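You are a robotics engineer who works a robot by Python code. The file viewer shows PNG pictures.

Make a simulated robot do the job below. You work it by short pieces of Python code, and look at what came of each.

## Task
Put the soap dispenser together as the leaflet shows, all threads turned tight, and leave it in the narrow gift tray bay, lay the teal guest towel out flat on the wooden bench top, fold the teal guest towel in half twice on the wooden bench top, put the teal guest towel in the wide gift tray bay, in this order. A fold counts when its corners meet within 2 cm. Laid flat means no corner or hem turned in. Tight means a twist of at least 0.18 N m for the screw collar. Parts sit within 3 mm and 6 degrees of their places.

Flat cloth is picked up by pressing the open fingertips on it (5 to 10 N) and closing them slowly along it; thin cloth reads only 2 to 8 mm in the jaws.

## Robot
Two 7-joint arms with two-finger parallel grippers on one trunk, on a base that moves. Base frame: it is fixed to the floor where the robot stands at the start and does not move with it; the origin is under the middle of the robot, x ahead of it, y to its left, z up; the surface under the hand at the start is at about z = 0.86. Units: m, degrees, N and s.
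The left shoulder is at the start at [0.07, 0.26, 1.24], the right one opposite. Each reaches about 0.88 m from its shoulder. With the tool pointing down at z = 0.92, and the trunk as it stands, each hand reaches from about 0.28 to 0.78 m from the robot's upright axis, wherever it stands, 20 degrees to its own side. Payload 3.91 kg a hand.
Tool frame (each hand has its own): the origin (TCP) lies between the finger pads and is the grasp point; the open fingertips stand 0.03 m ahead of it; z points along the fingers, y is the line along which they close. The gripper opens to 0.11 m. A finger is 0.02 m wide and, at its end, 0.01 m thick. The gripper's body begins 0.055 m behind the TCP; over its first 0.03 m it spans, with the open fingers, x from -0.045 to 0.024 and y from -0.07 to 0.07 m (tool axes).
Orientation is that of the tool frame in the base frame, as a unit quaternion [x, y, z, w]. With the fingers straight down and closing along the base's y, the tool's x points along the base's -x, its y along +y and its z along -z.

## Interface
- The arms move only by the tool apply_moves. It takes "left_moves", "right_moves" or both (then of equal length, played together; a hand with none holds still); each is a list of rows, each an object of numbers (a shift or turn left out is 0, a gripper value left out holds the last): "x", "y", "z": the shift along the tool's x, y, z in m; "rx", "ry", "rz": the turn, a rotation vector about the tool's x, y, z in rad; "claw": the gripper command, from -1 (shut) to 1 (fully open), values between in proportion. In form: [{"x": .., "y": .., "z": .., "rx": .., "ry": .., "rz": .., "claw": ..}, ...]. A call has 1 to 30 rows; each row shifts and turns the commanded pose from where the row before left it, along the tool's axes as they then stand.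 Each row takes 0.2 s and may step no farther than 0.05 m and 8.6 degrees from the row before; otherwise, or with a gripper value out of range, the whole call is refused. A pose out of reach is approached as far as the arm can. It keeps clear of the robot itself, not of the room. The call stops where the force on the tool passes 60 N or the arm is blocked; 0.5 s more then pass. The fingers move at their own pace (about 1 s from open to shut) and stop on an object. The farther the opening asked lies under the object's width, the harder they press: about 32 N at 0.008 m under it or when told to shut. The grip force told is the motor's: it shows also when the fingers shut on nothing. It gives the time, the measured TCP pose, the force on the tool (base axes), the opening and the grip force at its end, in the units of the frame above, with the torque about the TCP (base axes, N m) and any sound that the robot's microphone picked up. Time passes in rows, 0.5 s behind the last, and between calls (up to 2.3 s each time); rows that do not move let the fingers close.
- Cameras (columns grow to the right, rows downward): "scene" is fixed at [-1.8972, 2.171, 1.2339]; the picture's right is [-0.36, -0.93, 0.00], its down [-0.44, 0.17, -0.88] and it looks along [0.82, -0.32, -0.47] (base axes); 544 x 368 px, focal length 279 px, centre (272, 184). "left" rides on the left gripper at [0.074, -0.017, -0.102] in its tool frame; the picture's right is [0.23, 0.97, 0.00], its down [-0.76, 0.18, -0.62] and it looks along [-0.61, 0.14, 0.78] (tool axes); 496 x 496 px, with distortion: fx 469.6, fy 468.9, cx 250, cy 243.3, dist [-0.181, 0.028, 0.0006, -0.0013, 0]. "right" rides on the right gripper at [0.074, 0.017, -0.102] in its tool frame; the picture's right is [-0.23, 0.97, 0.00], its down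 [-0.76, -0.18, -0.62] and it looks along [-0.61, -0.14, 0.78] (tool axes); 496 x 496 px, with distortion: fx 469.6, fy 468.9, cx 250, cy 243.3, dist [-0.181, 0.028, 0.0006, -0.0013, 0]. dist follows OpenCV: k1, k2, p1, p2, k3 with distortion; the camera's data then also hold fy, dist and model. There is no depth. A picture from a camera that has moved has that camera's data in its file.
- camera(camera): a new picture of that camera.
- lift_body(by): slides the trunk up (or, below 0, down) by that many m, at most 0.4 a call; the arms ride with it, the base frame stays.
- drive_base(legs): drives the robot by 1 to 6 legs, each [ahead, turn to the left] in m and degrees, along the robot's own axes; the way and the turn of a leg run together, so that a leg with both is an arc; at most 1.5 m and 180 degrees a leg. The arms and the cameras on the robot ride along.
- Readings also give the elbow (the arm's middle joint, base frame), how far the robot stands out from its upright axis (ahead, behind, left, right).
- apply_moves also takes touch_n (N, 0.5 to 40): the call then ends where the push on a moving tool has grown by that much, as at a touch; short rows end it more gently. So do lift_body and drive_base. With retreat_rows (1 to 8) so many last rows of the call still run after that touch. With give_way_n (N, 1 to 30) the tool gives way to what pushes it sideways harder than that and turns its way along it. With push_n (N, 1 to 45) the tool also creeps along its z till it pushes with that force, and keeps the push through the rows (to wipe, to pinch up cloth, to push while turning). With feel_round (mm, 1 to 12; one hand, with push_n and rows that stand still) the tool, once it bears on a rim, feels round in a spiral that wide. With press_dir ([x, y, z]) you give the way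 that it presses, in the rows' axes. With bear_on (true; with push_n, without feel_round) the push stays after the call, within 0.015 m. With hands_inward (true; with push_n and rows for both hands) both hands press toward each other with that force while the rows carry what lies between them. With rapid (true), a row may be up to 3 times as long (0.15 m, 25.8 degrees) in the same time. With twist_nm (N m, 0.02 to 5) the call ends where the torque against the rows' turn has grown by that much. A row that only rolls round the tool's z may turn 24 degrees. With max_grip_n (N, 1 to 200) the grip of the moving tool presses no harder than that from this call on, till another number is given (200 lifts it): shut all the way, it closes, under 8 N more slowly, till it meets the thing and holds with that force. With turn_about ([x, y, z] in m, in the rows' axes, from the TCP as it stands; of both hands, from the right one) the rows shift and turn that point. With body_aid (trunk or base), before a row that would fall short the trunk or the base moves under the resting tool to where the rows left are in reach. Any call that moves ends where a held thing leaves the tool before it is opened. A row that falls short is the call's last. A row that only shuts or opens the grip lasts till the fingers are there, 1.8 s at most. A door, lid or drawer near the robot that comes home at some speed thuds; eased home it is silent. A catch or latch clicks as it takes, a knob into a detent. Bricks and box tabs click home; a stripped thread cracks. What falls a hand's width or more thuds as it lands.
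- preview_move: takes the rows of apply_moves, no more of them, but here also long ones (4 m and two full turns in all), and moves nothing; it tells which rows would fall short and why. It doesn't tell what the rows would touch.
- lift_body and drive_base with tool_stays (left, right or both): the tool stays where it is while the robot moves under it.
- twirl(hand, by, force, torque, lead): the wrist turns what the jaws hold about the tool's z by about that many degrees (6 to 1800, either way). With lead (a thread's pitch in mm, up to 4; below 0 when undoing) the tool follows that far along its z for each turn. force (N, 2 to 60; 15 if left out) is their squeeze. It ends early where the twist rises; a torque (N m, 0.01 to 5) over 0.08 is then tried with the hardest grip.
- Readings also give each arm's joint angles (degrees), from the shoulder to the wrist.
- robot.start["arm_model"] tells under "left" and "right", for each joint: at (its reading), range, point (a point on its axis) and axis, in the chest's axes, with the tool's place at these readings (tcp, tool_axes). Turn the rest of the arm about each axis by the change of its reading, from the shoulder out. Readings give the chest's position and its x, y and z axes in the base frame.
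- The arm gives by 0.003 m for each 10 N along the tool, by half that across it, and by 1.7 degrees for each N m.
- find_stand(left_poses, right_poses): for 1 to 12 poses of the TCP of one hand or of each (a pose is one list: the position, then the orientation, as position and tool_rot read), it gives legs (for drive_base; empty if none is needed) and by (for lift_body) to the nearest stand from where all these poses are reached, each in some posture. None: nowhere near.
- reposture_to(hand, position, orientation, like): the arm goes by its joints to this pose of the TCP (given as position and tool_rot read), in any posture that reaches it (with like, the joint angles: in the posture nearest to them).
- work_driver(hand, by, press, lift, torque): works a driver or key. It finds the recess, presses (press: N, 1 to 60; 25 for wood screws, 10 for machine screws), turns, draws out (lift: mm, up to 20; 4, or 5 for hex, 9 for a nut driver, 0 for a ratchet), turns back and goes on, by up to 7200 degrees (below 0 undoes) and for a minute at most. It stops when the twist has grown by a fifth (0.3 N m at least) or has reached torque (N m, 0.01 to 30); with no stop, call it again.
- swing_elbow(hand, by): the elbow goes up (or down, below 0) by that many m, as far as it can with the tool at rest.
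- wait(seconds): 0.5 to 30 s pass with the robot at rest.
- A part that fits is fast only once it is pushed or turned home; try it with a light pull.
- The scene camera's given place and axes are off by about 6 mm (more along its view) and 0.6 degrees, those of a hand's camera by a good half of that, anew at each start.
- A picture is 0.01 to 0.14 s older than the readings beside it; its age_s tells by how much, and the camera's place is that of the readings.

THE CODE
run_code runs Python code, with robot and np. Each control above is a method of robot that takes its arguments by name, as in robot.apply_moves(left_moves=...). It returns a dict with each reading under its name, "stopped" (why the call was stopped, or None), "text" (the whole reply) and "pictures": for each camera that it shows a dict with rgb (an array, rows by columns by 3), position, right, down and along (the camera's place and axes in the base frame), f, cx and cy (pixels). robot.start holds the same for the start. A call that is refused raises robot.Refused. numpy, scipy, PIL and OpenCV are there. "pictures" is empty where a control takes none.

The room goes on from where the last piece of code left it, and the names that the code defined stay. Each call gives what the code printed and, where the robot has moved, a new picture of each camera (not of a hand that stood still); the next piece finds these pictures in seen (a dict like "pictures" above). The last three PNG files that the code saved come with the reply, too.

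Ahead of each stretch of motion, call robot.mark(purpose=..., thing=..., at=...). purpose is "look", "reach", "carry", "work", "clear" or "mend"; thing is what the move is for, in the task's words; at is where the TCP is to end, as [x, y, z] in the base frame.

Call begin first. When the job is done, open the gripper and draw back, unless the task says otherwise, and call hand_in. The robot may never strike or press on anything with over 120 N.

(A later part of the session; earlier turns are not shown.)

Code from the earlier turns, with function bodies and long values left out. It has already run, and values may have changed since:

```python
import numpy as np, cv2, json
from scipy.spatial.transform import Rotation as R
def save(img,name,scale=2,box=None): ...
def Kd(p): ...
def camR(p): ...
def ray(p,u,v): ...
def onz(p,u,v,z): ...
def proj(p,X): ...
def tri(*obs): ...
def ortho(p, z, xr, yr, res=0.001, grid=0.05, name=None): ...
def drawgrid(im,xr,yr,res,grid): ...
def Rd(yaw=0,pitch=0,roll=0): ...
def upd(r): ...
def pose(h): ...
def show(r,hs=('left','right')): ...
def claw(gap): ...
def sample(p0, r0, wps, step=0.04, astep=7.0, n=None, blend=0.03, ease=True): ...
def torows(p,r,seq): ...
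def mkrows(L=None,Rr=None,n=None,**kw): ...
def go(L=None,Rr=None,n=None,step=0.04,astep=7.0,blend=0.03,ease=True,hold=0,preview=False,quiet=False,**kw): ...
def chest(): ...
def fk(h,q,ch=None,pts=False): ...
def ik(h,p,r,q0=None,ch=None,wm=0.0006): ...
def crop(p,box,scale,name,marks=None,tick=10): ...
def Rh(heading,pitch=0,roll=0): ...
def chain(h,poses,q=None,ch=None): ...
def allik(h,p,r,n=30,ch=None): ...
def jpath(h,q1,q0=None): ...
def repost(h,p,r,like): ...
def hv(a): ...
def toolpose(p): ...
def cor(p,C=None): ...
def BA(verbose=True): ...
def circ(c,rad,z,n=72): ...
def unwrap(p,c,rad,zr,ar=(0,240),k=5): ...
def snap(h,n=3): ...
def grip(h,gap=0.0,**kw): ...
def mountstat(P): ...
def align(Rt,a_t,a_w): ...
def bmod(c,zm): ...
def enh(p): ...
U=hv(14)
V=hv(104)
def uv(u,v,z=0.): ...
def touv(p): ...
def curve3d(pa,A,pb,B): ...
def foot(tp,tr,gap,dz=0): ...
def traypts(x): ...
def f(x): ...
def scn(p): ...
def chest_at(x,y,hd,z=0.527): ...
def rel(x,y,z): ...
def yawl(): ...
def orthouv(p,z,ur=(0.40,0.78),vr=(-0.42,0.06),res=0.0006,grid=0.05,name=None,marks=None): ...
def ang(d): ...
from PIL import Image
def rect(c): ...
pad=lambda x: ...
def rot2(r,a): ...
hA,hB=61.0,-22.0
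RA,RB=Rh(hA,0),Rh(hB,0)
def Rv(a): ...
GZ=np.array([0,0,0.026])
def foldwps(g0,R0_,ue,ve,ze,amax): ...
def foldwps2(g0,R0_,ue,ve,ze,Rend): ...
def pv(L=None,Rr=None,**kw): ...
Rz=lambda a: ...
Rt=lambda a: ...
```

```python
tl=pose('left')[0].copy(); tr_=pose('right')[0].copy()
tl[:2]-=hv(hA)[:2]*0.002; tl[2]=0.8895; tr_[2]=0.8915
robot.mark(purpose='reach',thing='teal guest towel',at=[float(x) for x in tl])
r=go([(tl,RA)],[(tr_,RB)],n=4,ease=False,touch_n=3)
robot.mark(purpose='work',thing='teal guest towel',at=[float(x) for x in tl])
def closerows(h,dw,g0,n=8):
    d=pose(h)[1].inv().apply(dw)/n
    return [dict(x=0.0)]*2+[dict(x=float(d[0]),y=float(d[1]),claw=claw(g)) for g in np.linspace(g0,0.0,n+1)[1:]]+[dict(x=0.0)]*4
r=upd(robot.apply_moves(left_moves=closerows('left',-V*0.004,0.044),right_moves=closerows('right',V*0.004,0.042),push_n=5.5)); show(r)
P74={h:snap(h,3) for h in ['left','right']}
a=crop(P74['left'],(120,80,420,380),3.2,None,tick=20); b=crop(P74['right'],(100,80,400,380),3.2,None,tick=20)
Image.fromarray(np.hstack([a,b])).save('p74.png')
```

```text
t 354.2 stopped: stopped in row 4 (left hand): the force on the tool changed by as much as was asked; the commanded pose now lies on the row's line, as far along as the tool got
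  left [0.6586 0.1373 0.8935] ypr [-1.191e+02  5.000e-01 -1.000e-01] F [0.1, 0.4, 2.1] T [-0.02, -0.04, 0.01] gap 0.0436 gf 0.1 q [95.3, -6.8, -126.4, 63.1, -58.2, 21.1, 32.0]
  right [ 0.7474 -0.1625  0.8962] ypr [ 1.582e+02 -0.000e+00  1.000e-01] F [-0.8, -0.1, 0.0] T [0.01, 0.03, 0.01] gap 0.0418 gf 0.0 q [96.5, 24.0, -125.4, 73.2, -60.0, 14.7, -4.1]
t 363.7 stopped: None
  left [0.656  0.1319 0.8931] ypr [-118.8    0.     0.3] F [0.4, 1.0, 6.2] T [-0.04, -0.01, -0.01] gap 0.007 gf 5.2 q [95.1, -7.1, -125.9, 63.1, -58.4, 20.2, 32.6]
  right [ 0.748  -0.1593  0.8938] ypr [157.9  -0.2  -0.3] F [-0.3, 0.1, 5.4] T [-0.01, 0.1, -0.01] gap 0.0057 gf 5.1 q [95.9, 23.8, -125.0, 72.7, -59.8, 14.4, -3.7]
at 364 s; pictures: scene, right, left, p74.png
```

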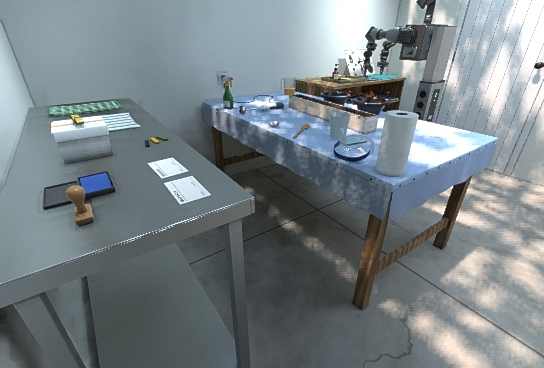

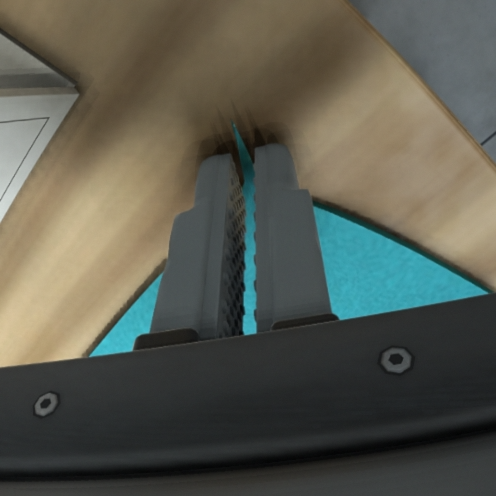

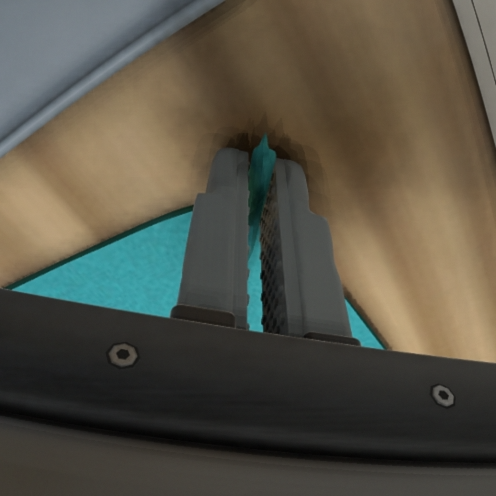

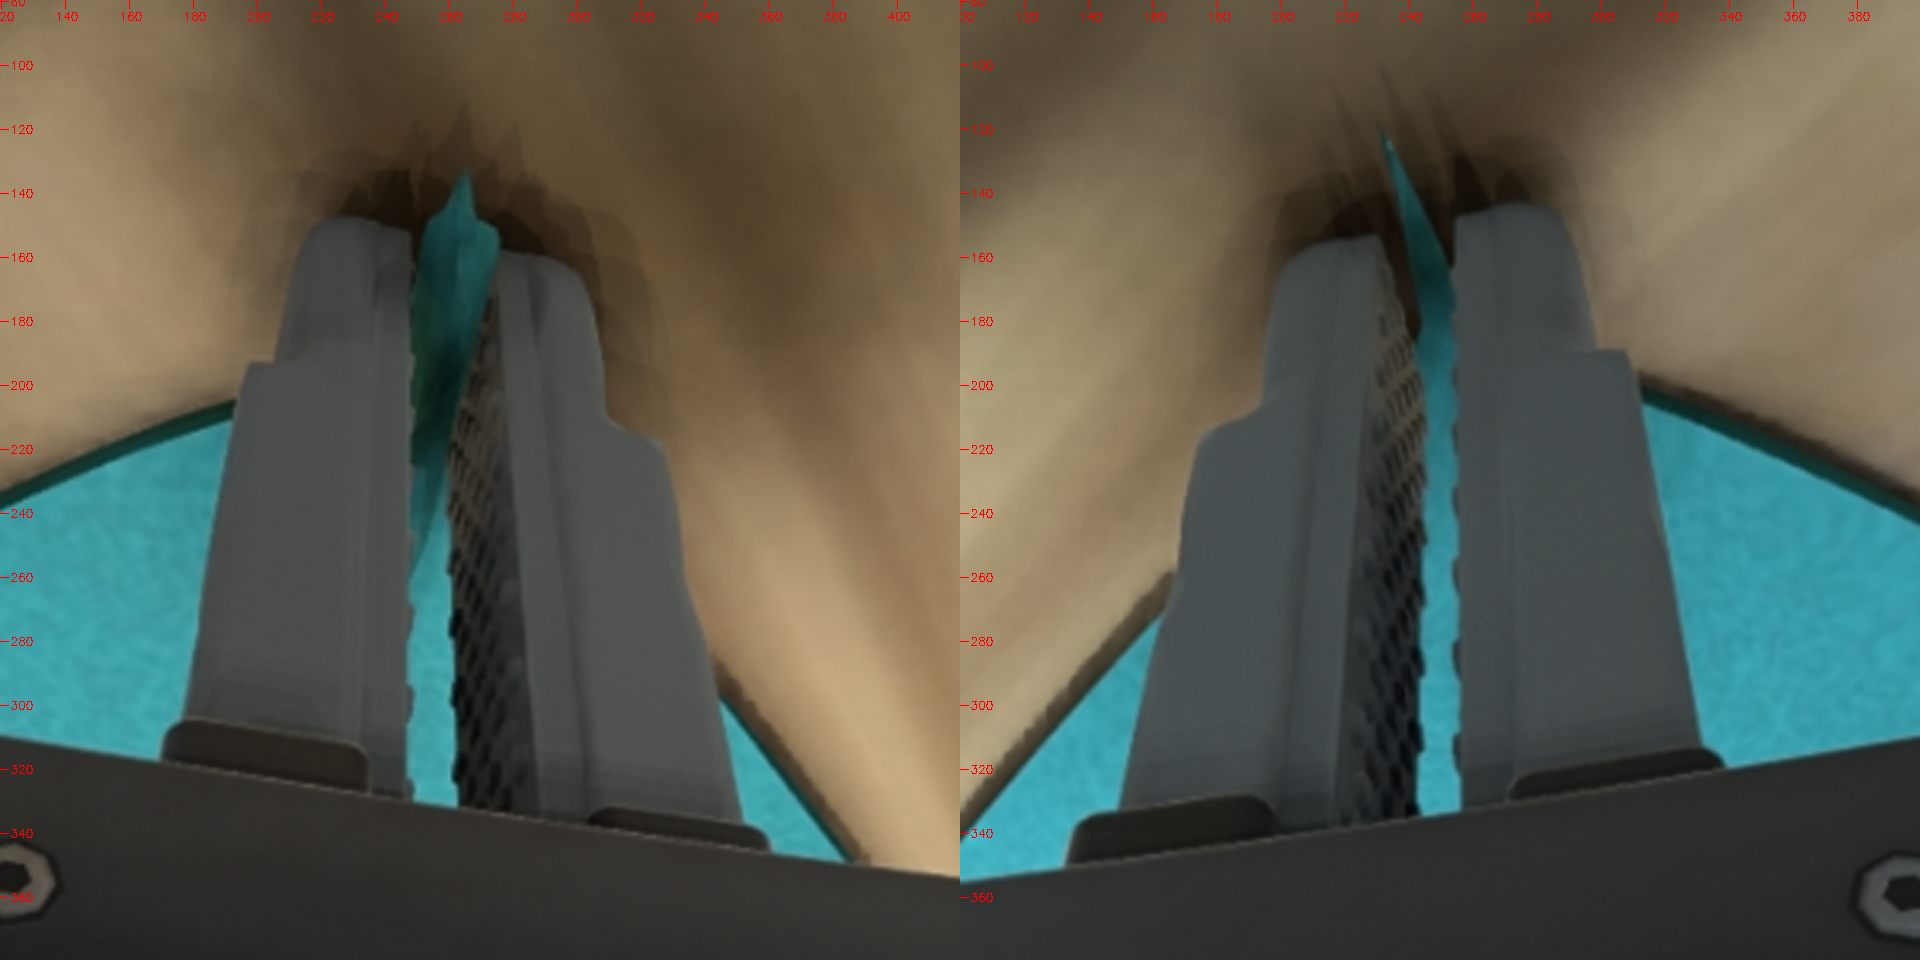

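```python
ReL,ReR=Rh(-31,65),Rh(59,65)
g0L=touv(pose('left')[0]); g0R=touv(pose('right')[0]); print(g0L,g0R)
FL_=foldwps2((g0L[0],g0L[1],0.867),RA,0.476,-0.0605,0.893,ReL); FR_=foldwps2((g0R[0],g0R[1],0.867),RB,0.483,-0.3385,0.893,ReR)
robot.mark(purpose='work',thing='teal guest towel',at=[float(x) for x in FL_[-1][0]])
r=go([(pose('left')[0]+[0,0,0.006],None),FL_[0]],[(pose('right')[0]+[0,0,0.006],None),FR_[0]],step=0.012,astep=5,blend=0.004,hold=2)
```

```text
[ 0.6684 -0.0307  0.8931] [ 0.6872 -0.3355  0.8938]
t 365.3 stopped: None
  left [0.6351 0.1234 0.9235] ypr [-130.5   -7.9    6.7] F [0.7, -0.3, 0.5] T [-0.01, 0.0, 0.04] gap 0.0065 gf 3.8 q [101.1, -2.7, -123.3, 83.7, -56.1, 4.4, 33.6]
  right [ 0.724  -0.1672  0.9229] ypr [168.9  -8.4  -5.8] F [-0.2, -0.4, 0.2] T [0.06, 0.03, -0.03] gap 0.0024 gf 32.4 q [101.1, 32.9, -123.6, 93.4, -55.4, 0.0, -6.1]
at 365 s; pictures: scene, right, left
```

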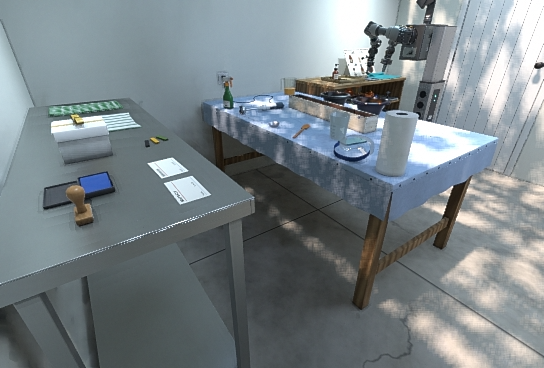

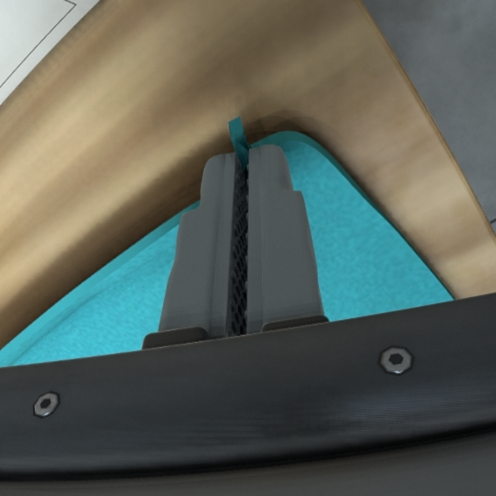

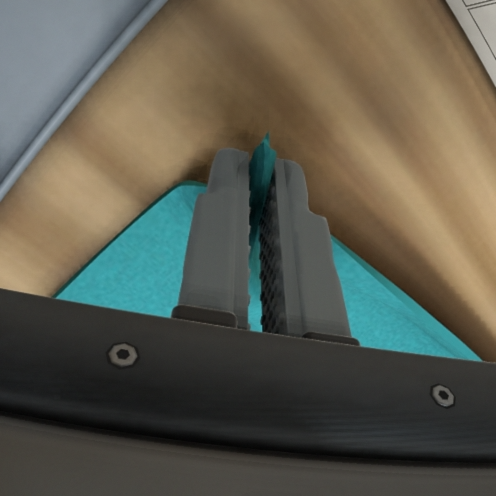

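```python
t=pv(FL_[1:],FR_[1:],step=0.018,astep=6,blend=0.02); print(t)
assert 'every row' in t
r=go(FL_[1:],FR_[1:],step=0.018,astep=6,blend=0.02,hold=2)
P75={h:snap(h,4) for h in ('left','right')}
Image.fromarray(np.hstack([P75[h]['rgb'][:380] for h in ['left','right']])).resize((1984,760),Image.LANCZOS).save('p75.png')
a=orthouv(cor(P75['left']),0.865,ur=(0.38,0.70),vr=(-0.2,0.04),res=0.0003,grid=0.02); b=orthouv(cor(P75['right']),0.865,ur=(0.38,0.70),vr=(-0.42,-0.18),res=0.0003,grid=0.02)
Image.fromarray(np.hstack([a,b])).save('o75.png')
S75=snap('scene',8); c=crop(S75,(355,55,410,90),22,'s75.png',tick=5)
```

```text
every row is in reach
t 369.4 stopped: None
  left [0.4563 0.0699 0.9032] ypr [148.5 -64.9  -0.3] F [0.5, 0.8, -0.6] T [-0.01, 0.02, 0.04] gap 0.0064 gf 3.7 q [82.8, -8.3, -140.3, 130.7, -73.3, -101.4, 18.1]
  right [ 0.5383 -0.2292  0.9036] ypr [-121.7  -65.2   -0.2] F [-0.1, 0.7, 0.8] T [-0.01, 0.0, -0.02] gap 0.0024 gf 31.8 q [61.7, 78.1, -123.7, 126.5, 25.4, -4.2, -128.8]
at 369 s; pictures: scene, right, left, p75.png, o75.png, s75.png
```

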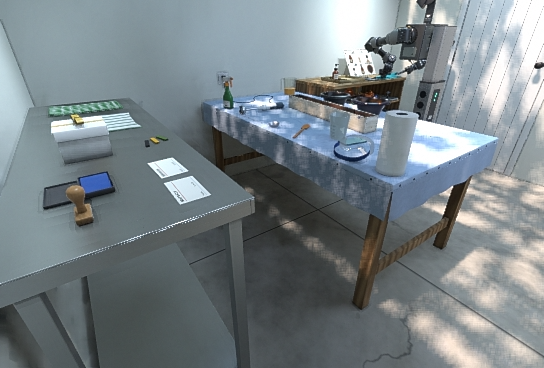

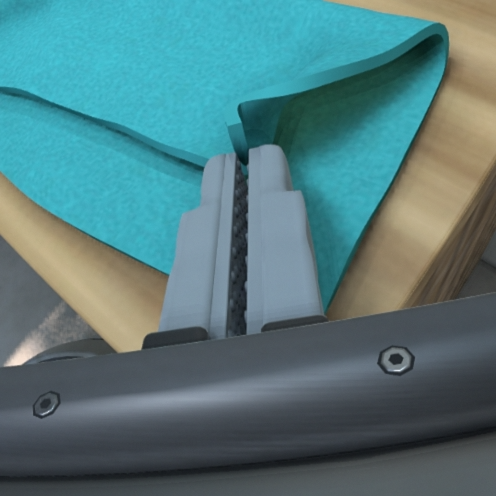

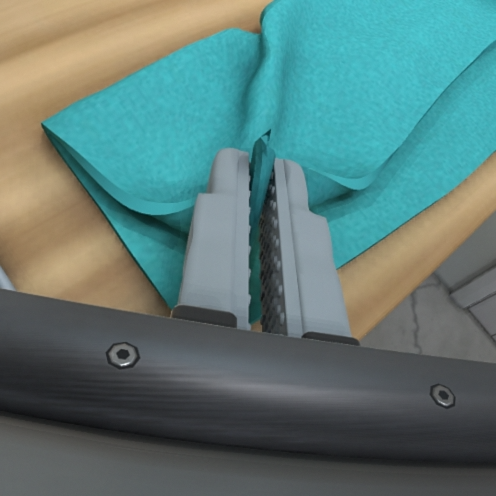

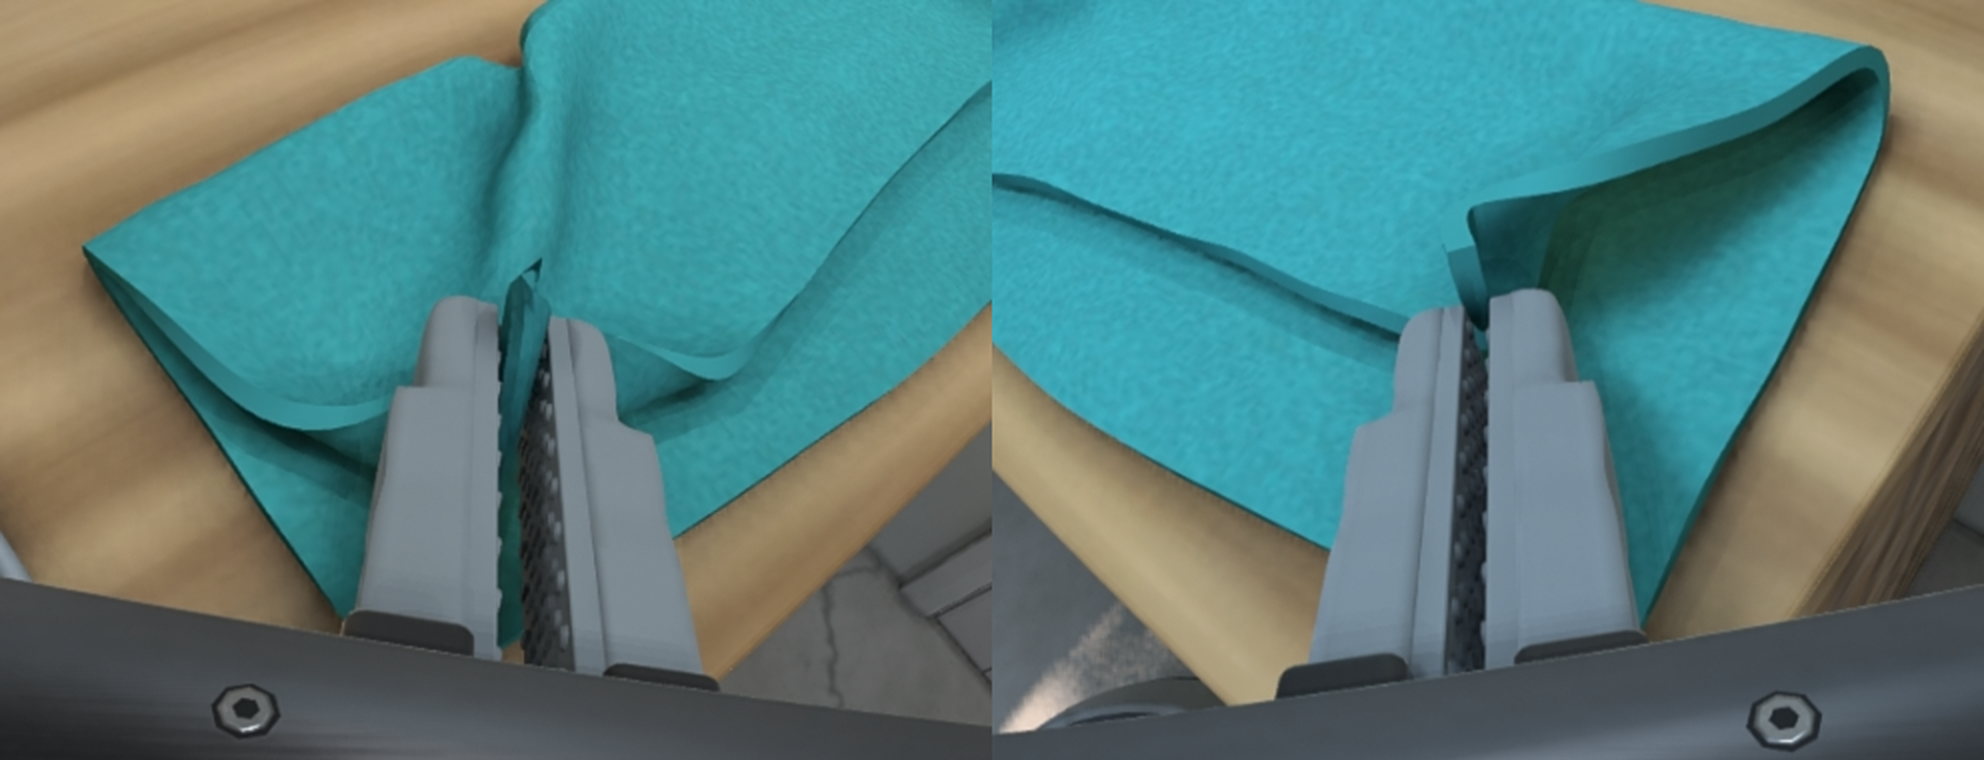

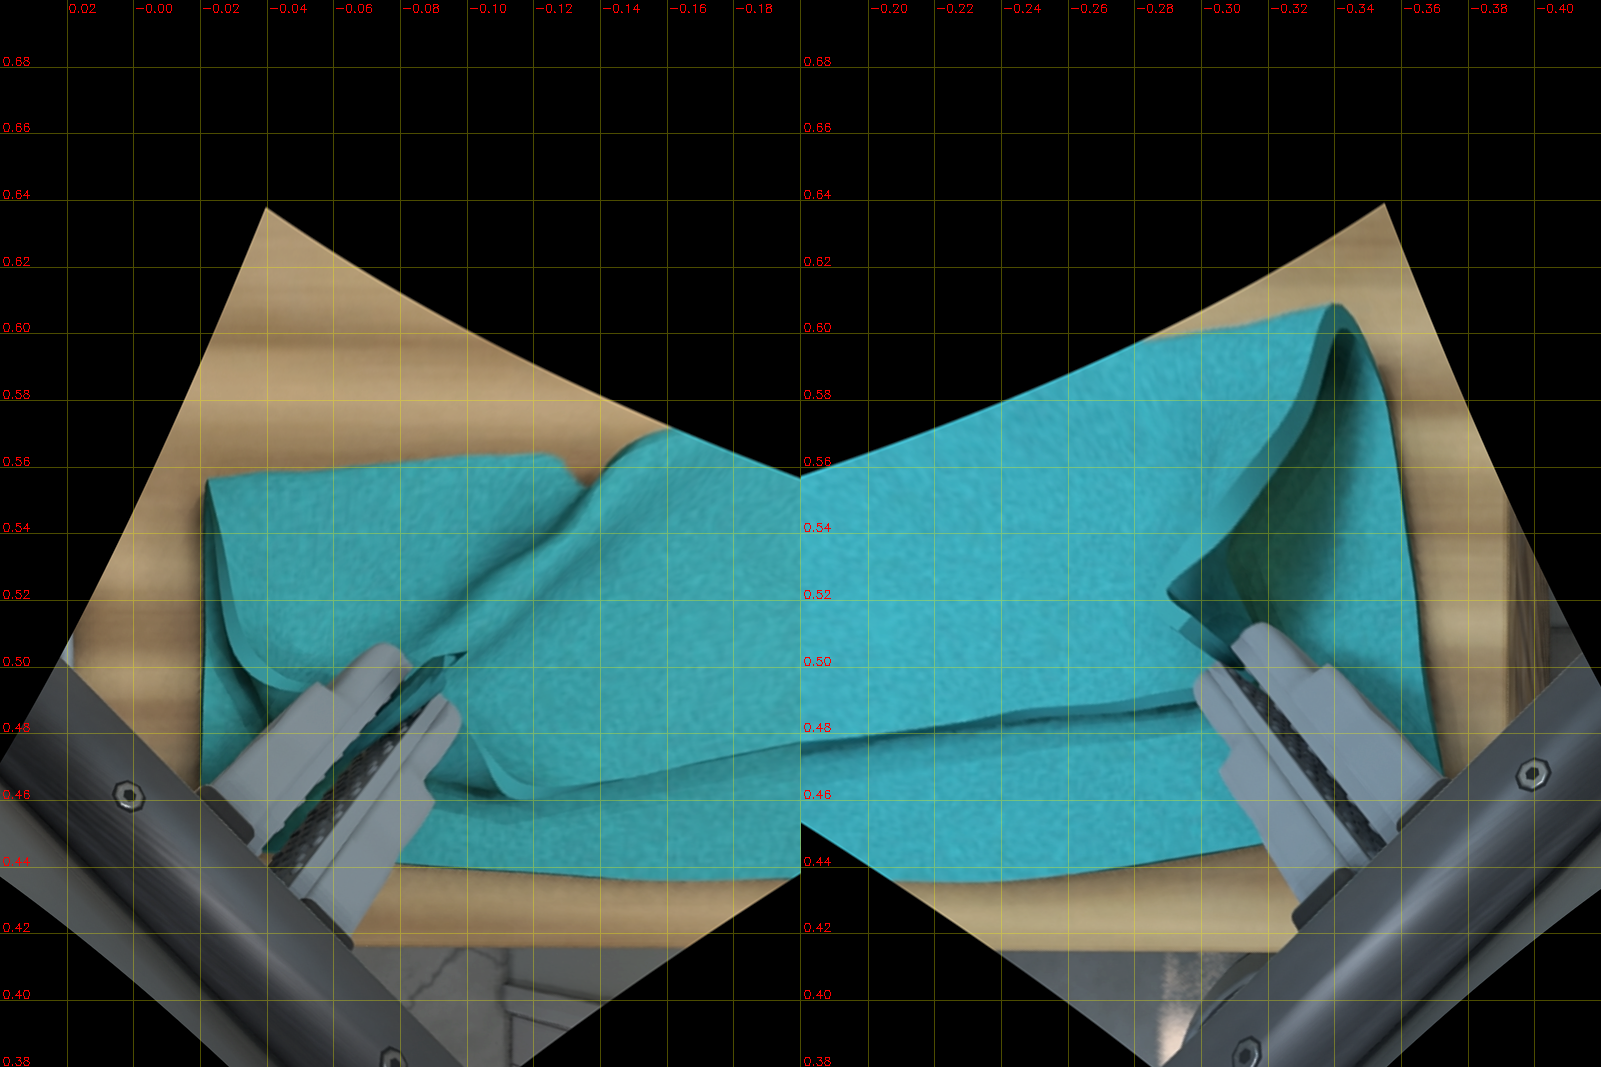

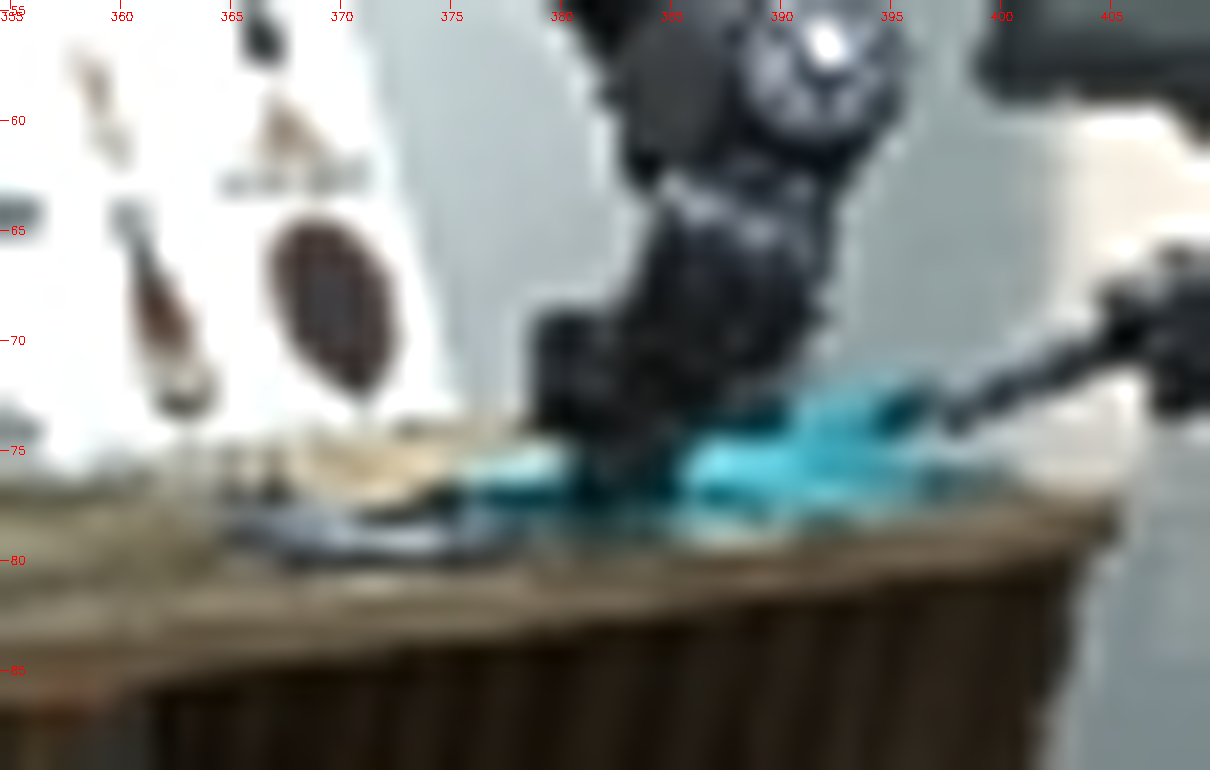

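```python
Gp=lambda u,v,z,Rk:(uv(u,v,z)-Rk.apply(GZ),Rk)
Lw=[Gp(0.493,-0.060,0.925,ReL),Gp(0.499,-0.060,0.915,ReL),Gp(0.495,-0.060,0.894,ReL)]
Rw=[Gp(0.474,-0.350,0.915,ReR),Gp(0.464,-0.357,0.905,ReR),Gp(0.458,-0.360,0.890,ReR)]
t=pv(Lw,Rw,n=9,blend=0.01); print(t); assert 'every row' in t
robot.mark(purpose='work',thing='teal guest towel',at=[float(x) for x in Lw[-1][0]])
r=go(Lw,Rw,n=9,blend=0.01,hold=2)
def look2(tag):
    P={h:snap(h,4) for h in ('left','right')}
    Image.fromarray(np.hstack([P[h]['rgb'][:380] for h in ['left','right']])).resize((1984,760),Image.LANCZOS).save('p%s.png'%tag)
    a=orthouv(cor(P['left']),0.868,ur=(0.38,0.64),vr=(-0.22,0.04),res=0.0003,grid=0.02); b=orthouv(cor(P['right']),0.868,ur=(0.38,0.64),vr=(-0.42,-0.16),res=0.0003,grid=0.02)
    Image.fromarray(np.hstack([a,b])).save('o%s.png'%tag); return P
P76=look2('76')
print([np.round(touv(P76[h]['position']),3) for h in P76])
```

```text
every row is in reach
t 371.8 stopped: None
  left [0.4746 0.0744 0.9058] ypr [148.9 -65.3   0. ] F [-1.0, -0.6, 0.5] T [0.0, -0.01, -0.01] gap 0.0064 gf 3.8 q [84.9, -10.8, -142.8, 128.5, -77.9, -100.3, 27.4]
  right [ 0.5208 -0.2592  0.8996] ypr [-120.9  -64.6   -0.2] F [0.3, 1.1, 0.2] T [0.01, 0.01, -0.02] gap 0.0024 gf 32.3 q [60.1, 82.9, -124.2, 126.0, 24.5, 1.5, -130.5]
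[array([0.447, 0.013, 1.016]), array([ 0.412, -0.433,  1.01 ])]
at 372 s; pictures: scene, right, left, p76.png, o76.png
```

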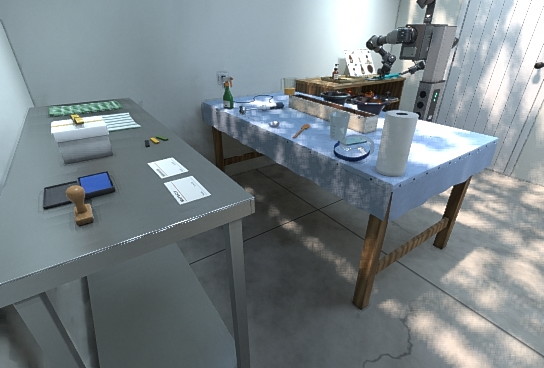

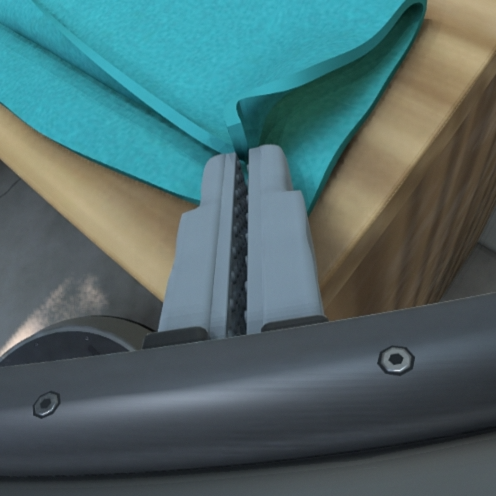

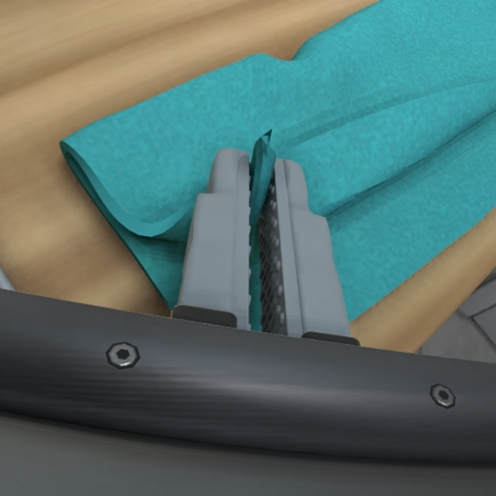

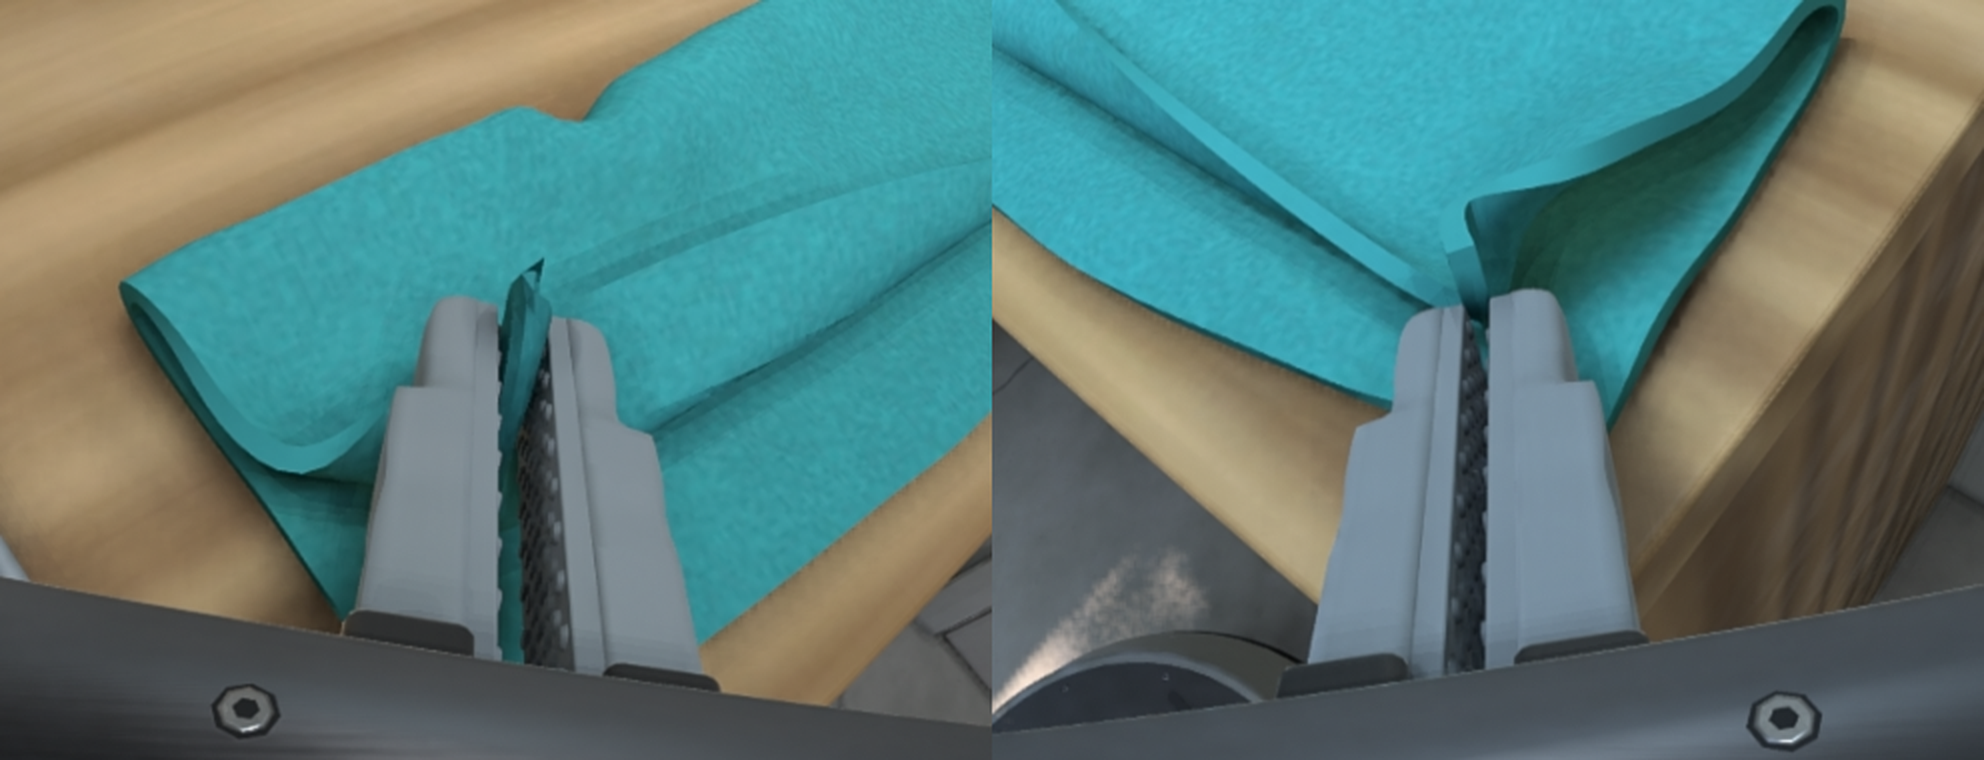

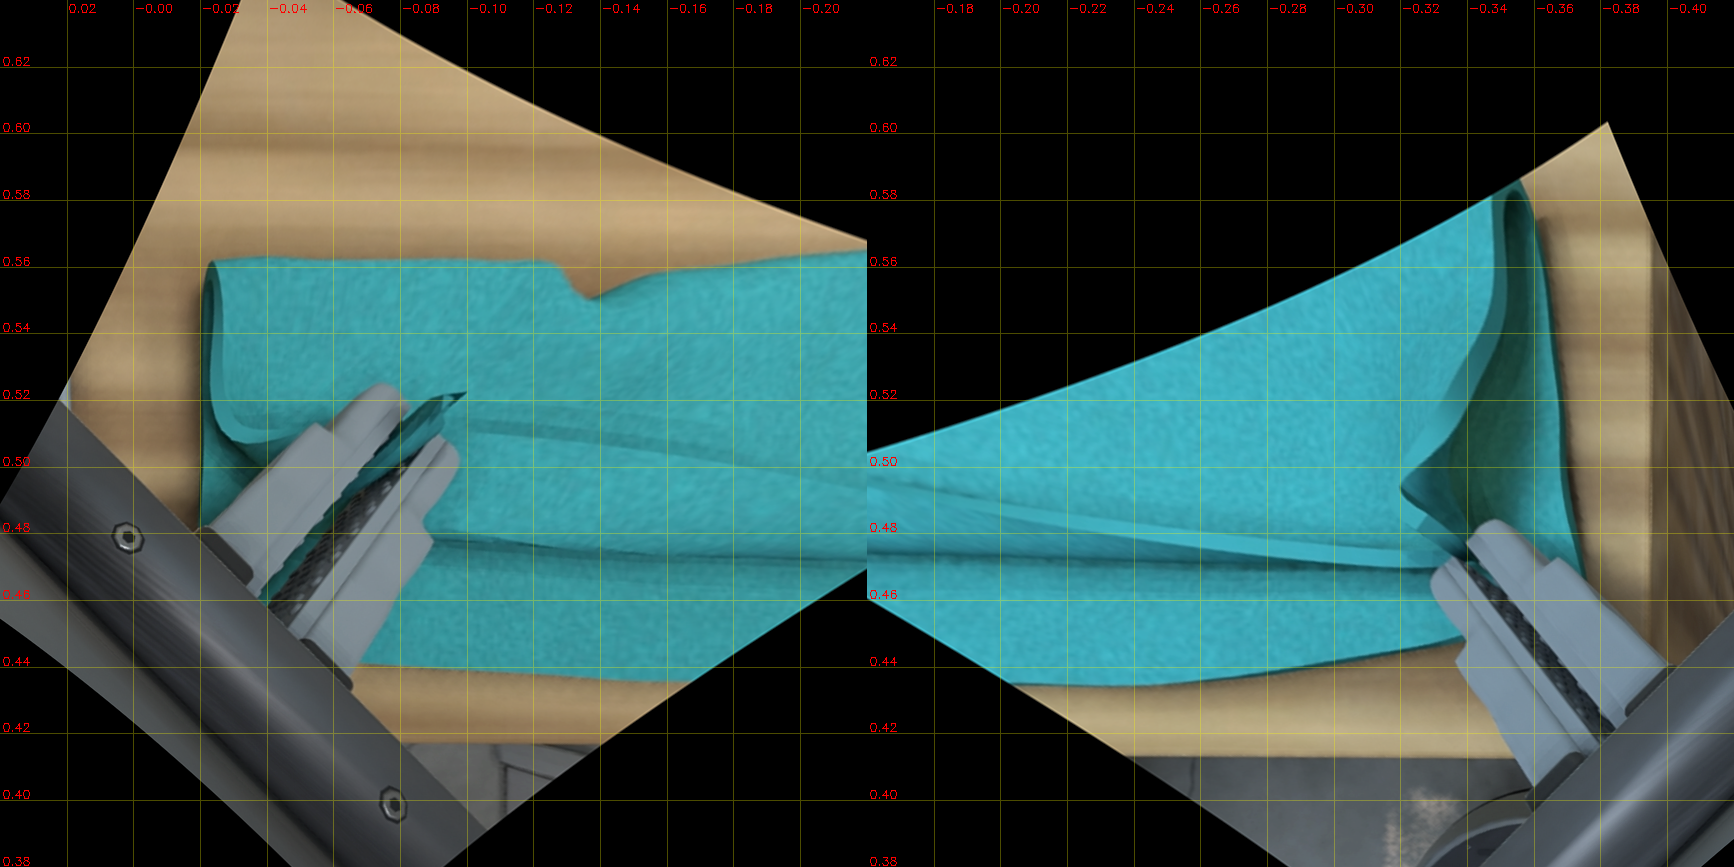

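```python
pl_,Rl_=pose('left'); pr_,Rr_=pose('right')
zl,zr=Rl_.apply([0,0,1]),Rr_.apply([0,0,1])
Lw=[(pl_-0.035*zl,ReL,0.06),(pl_-0.055*zl+[0,0,0.07],Rh(-31,56),0.11)]
Rw=[(pr_-0.035*zr,ReR,0.06),(pr_-0.055*zr+[0,0,0.07],Rh(59,56),0.11)]
t=pv(Lw,Rw,step=0.02); print(t); assert 'every row' in t
robot.mark(purpose='clear',thing='teal guest towel',at=[float(x) for x in Lw[-1][0]])
r=upd(robot.apply_moves(left_moves=[dict(claw=claw(0.045))],right_moves=[dict(claw=claw(0.035))]))
r=go(Lw,Rw,step=0.02,hold=2)
P77=look2('77')
S77=snap('scene',8); c=crop(S77,(355,55,410,90),22,'s77.png',tick=5)
```

```text
left hand would fall short: row 5, 6, 7 (row 5: joint 4 at its end (1 is at the shoulder); short by 0.013 m and 1.0 degrees; the last pose is in reach with the trunk moved by 0.05 m; with body_aid the robot looks for a place from which the rows are in reach)
Traceback (most recent call last):
  File "code141", line 5, in <module>
    t=pv(Lw,Rw,step=0.02); print(t); assert 'every row' in t
                                            ^^^^^^^^^^^^^^^^
AssertionError
at 372 s; pictures: scene
```

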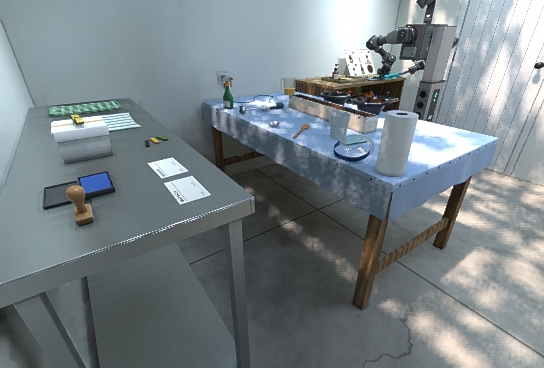

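```python
Lw=[(pl_-0.028*zl,ReL,0.06),(uv(0.475,-0.025,0.985),Rh(-40,35),0.11)]
Rw=[(pr_-0.028*zr,ReR,0.06),(uv(0.445,-0.385,0.985),Rh(68,35),0.11)]
t=pv(Lw,Rw,step=0.02); print(t); assert 'every row' in t
robot.mark(purpose='clear',thing='teal guest towel',at=[float(x) for x in Lw[-1][0]])
r=upd(robot.apply_moves(left_moves=[dict(claw=claw(0.045))],right_moves=[dict(claw=claw(0.035))]))
r=go(Lw,Rw,step=0.02,hold=2)
P77=look2('77')
S77=snap('scene',8); c=crop(S77,(355,55,410,90),22,'s77.png',tick=5)
```

```text
left hand would fall short: row 4, 5, 6, 7 (row 4: joint 3, 5 at its end (1 is at the shoulder); short by 0.006 m and 3.0 degrees; another posture of the arm reaches the last pose; with body_aid the robot looks for a place from which the rows are in reach)
Traceback (most recent call last):
  File "code142", line 3, in <module>
    t=pv(Lw,Rw,step=0.02); print(t); assert 'every row' in t
                                            ^^^^^^^^^^^^^^^^
AssertionError
at 372 s; pictures: scene
```

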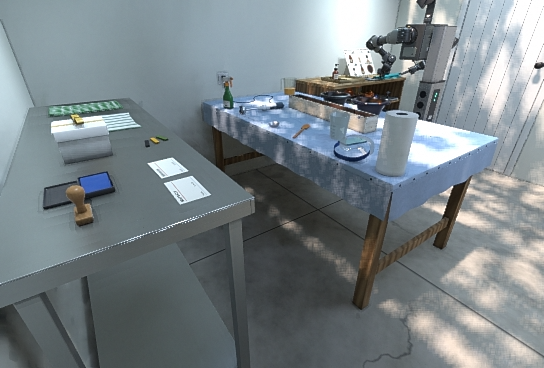

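```python
am=robot.start['arm_model']['left']; print(am['range'])
for (u,v,z,h,p) in [(0.475,-0.025,0.985,-31,55),(0.475,-0.025,0.985,-31,62),(0.49,-0.025,0.99,-40,55),(0.49,-0.02,0.99,-50,50),(0.49,-0.03,0.99,-20,45),(0.50,-0.03,0.99,-10,35),(0.52,-0.03,1.0,0,25),(0.50,-0.02,1.0,-60,45),(0.50,-0.01,1.0,-70,40)]:
    Lw=[(pl_-0.028*zl,ReL,0.06),(uv(u,v,z),Rh(h,p),0.11)]
    print(u,v,z,h,p,pv(Lw,None,step=0.02)[:130])
```

```text
[[-66.0, 170.0], [-23.0, 147.0], [-147.0, 147.0], [2.0, 144.0], [-84.0, 84.0], [-115.0, 115.0], [-172.0, 172.0]]
0.475 -0.025 0.985 -31 55 every row is in reach
0.475 -0.025 0.985 -31 62 every row is in reach
0.49 -0.025 0.99 -40 55 left hand would fall short: row 5, 6, 7 (row 5: joint 3, 5 at its end (1 is at the shoulder); short by 0.006 m and 1.0 degrees; an
0.49 -0.02 0.99 -50 50 left hand would fall short: row 4, 5, 6, 7 (row 4: joint 3, 5 at its end (1 is at the shoulder); short by 0.008 m and 3.0 degrees;
0.49 -0.03 0.99 -20 45 left hand would fall short: row 5 (row 5: joint 3 at its end (1 is at the shoulder); short by 0.007 m and 2.0 degrees; another pos
0.5 -0.03 0.99 -10 35 left hand would fall short: row 4 (row 4: the arm can't take that pose from this posture; short by 0.003 m and 2.0 degrees; anothe
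0.52 -0.03 1.0 0 25 left hand would fall short: row 5, 9, 10 (row 5: the arm can't take that pose from this posture; short by 0.011 m and 6.0 degrees;
0.5 -0.02 1.0 -60 45 left hand would fall short: row 4, 5, 6, 7, 8 (row 4: joint 3, 5 at its end (1 is at the shoulder); short by 0.013 m and 5.0 degre
0.5 -0.01 1.0 -70 40 left hand would fall short: row 4, 5, 6, 7, 8, 9 (row 4: joint 3, 5 at its end (1 is at the shoulder); short by 0.013 m and 7.0 de
at 372 s; pictures: scene
```

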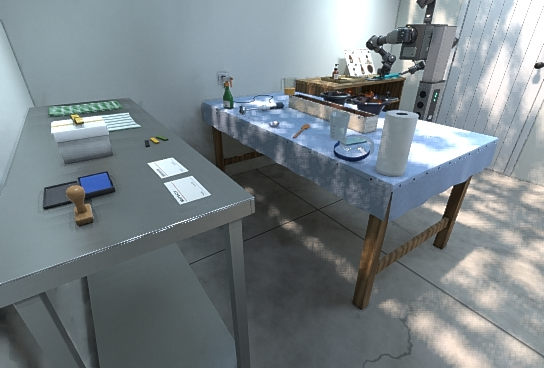

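```python
Lw=[(pl_-0.028*zl,ReL,0.06),(uv(0.475,-0.025,0.985),Rh(-31,55),0.11)]
Rw=[(pr_-0.028*zr,ReR,0.06),(uv(0.445,-0.385,0.985),Rh(62,45),0.11)]
t=pv(Lw,Rw,step=0.02); print(t); assert 'every row' in t
robot.mark(purpose='clear',thing='teal guest towel',at=[float(x) for x in Lw[-1][0]])
r=upd(robot.apply_moves(left_moves=[dict(claw=claw(0.045))],right_moves=[dict(claw=claw(0.035))]))
r=go(Lw,Rw,step=0.02,hold=2)
P77=look2('77')
S77=snap('scene',8); c=crop(S77,(355,55,410,90),22,'s77.png',tick=5)
```

```text
every row is in reach
t 375.7 stopped: None
  left [0.4655 0.0894 0.9817] ypr [149.3 -54.8   0. ] F [1.2, -0.6, -0.2] T [0.04, -0.01, 0.01] gap 0.1099 gf 0.0 q [110.2, -23.0, -146.1, 143.9, -65.6, -83.9, 39.7]
  right [ 0.5237 -0.2638  0.987 ] ypr [-117.9  -45.2   -0. ] F [0.2, 0.0, -0.8] T [-0.03, 0.0, -0.01] gap 0.11 gf 0.0 q [79.6, 91.4, -100.1, 140.3, -30.4, -9.5, -102.4]
at 376 s; pictures: scene, right, left, p77.png, o77.png, s77.png
```

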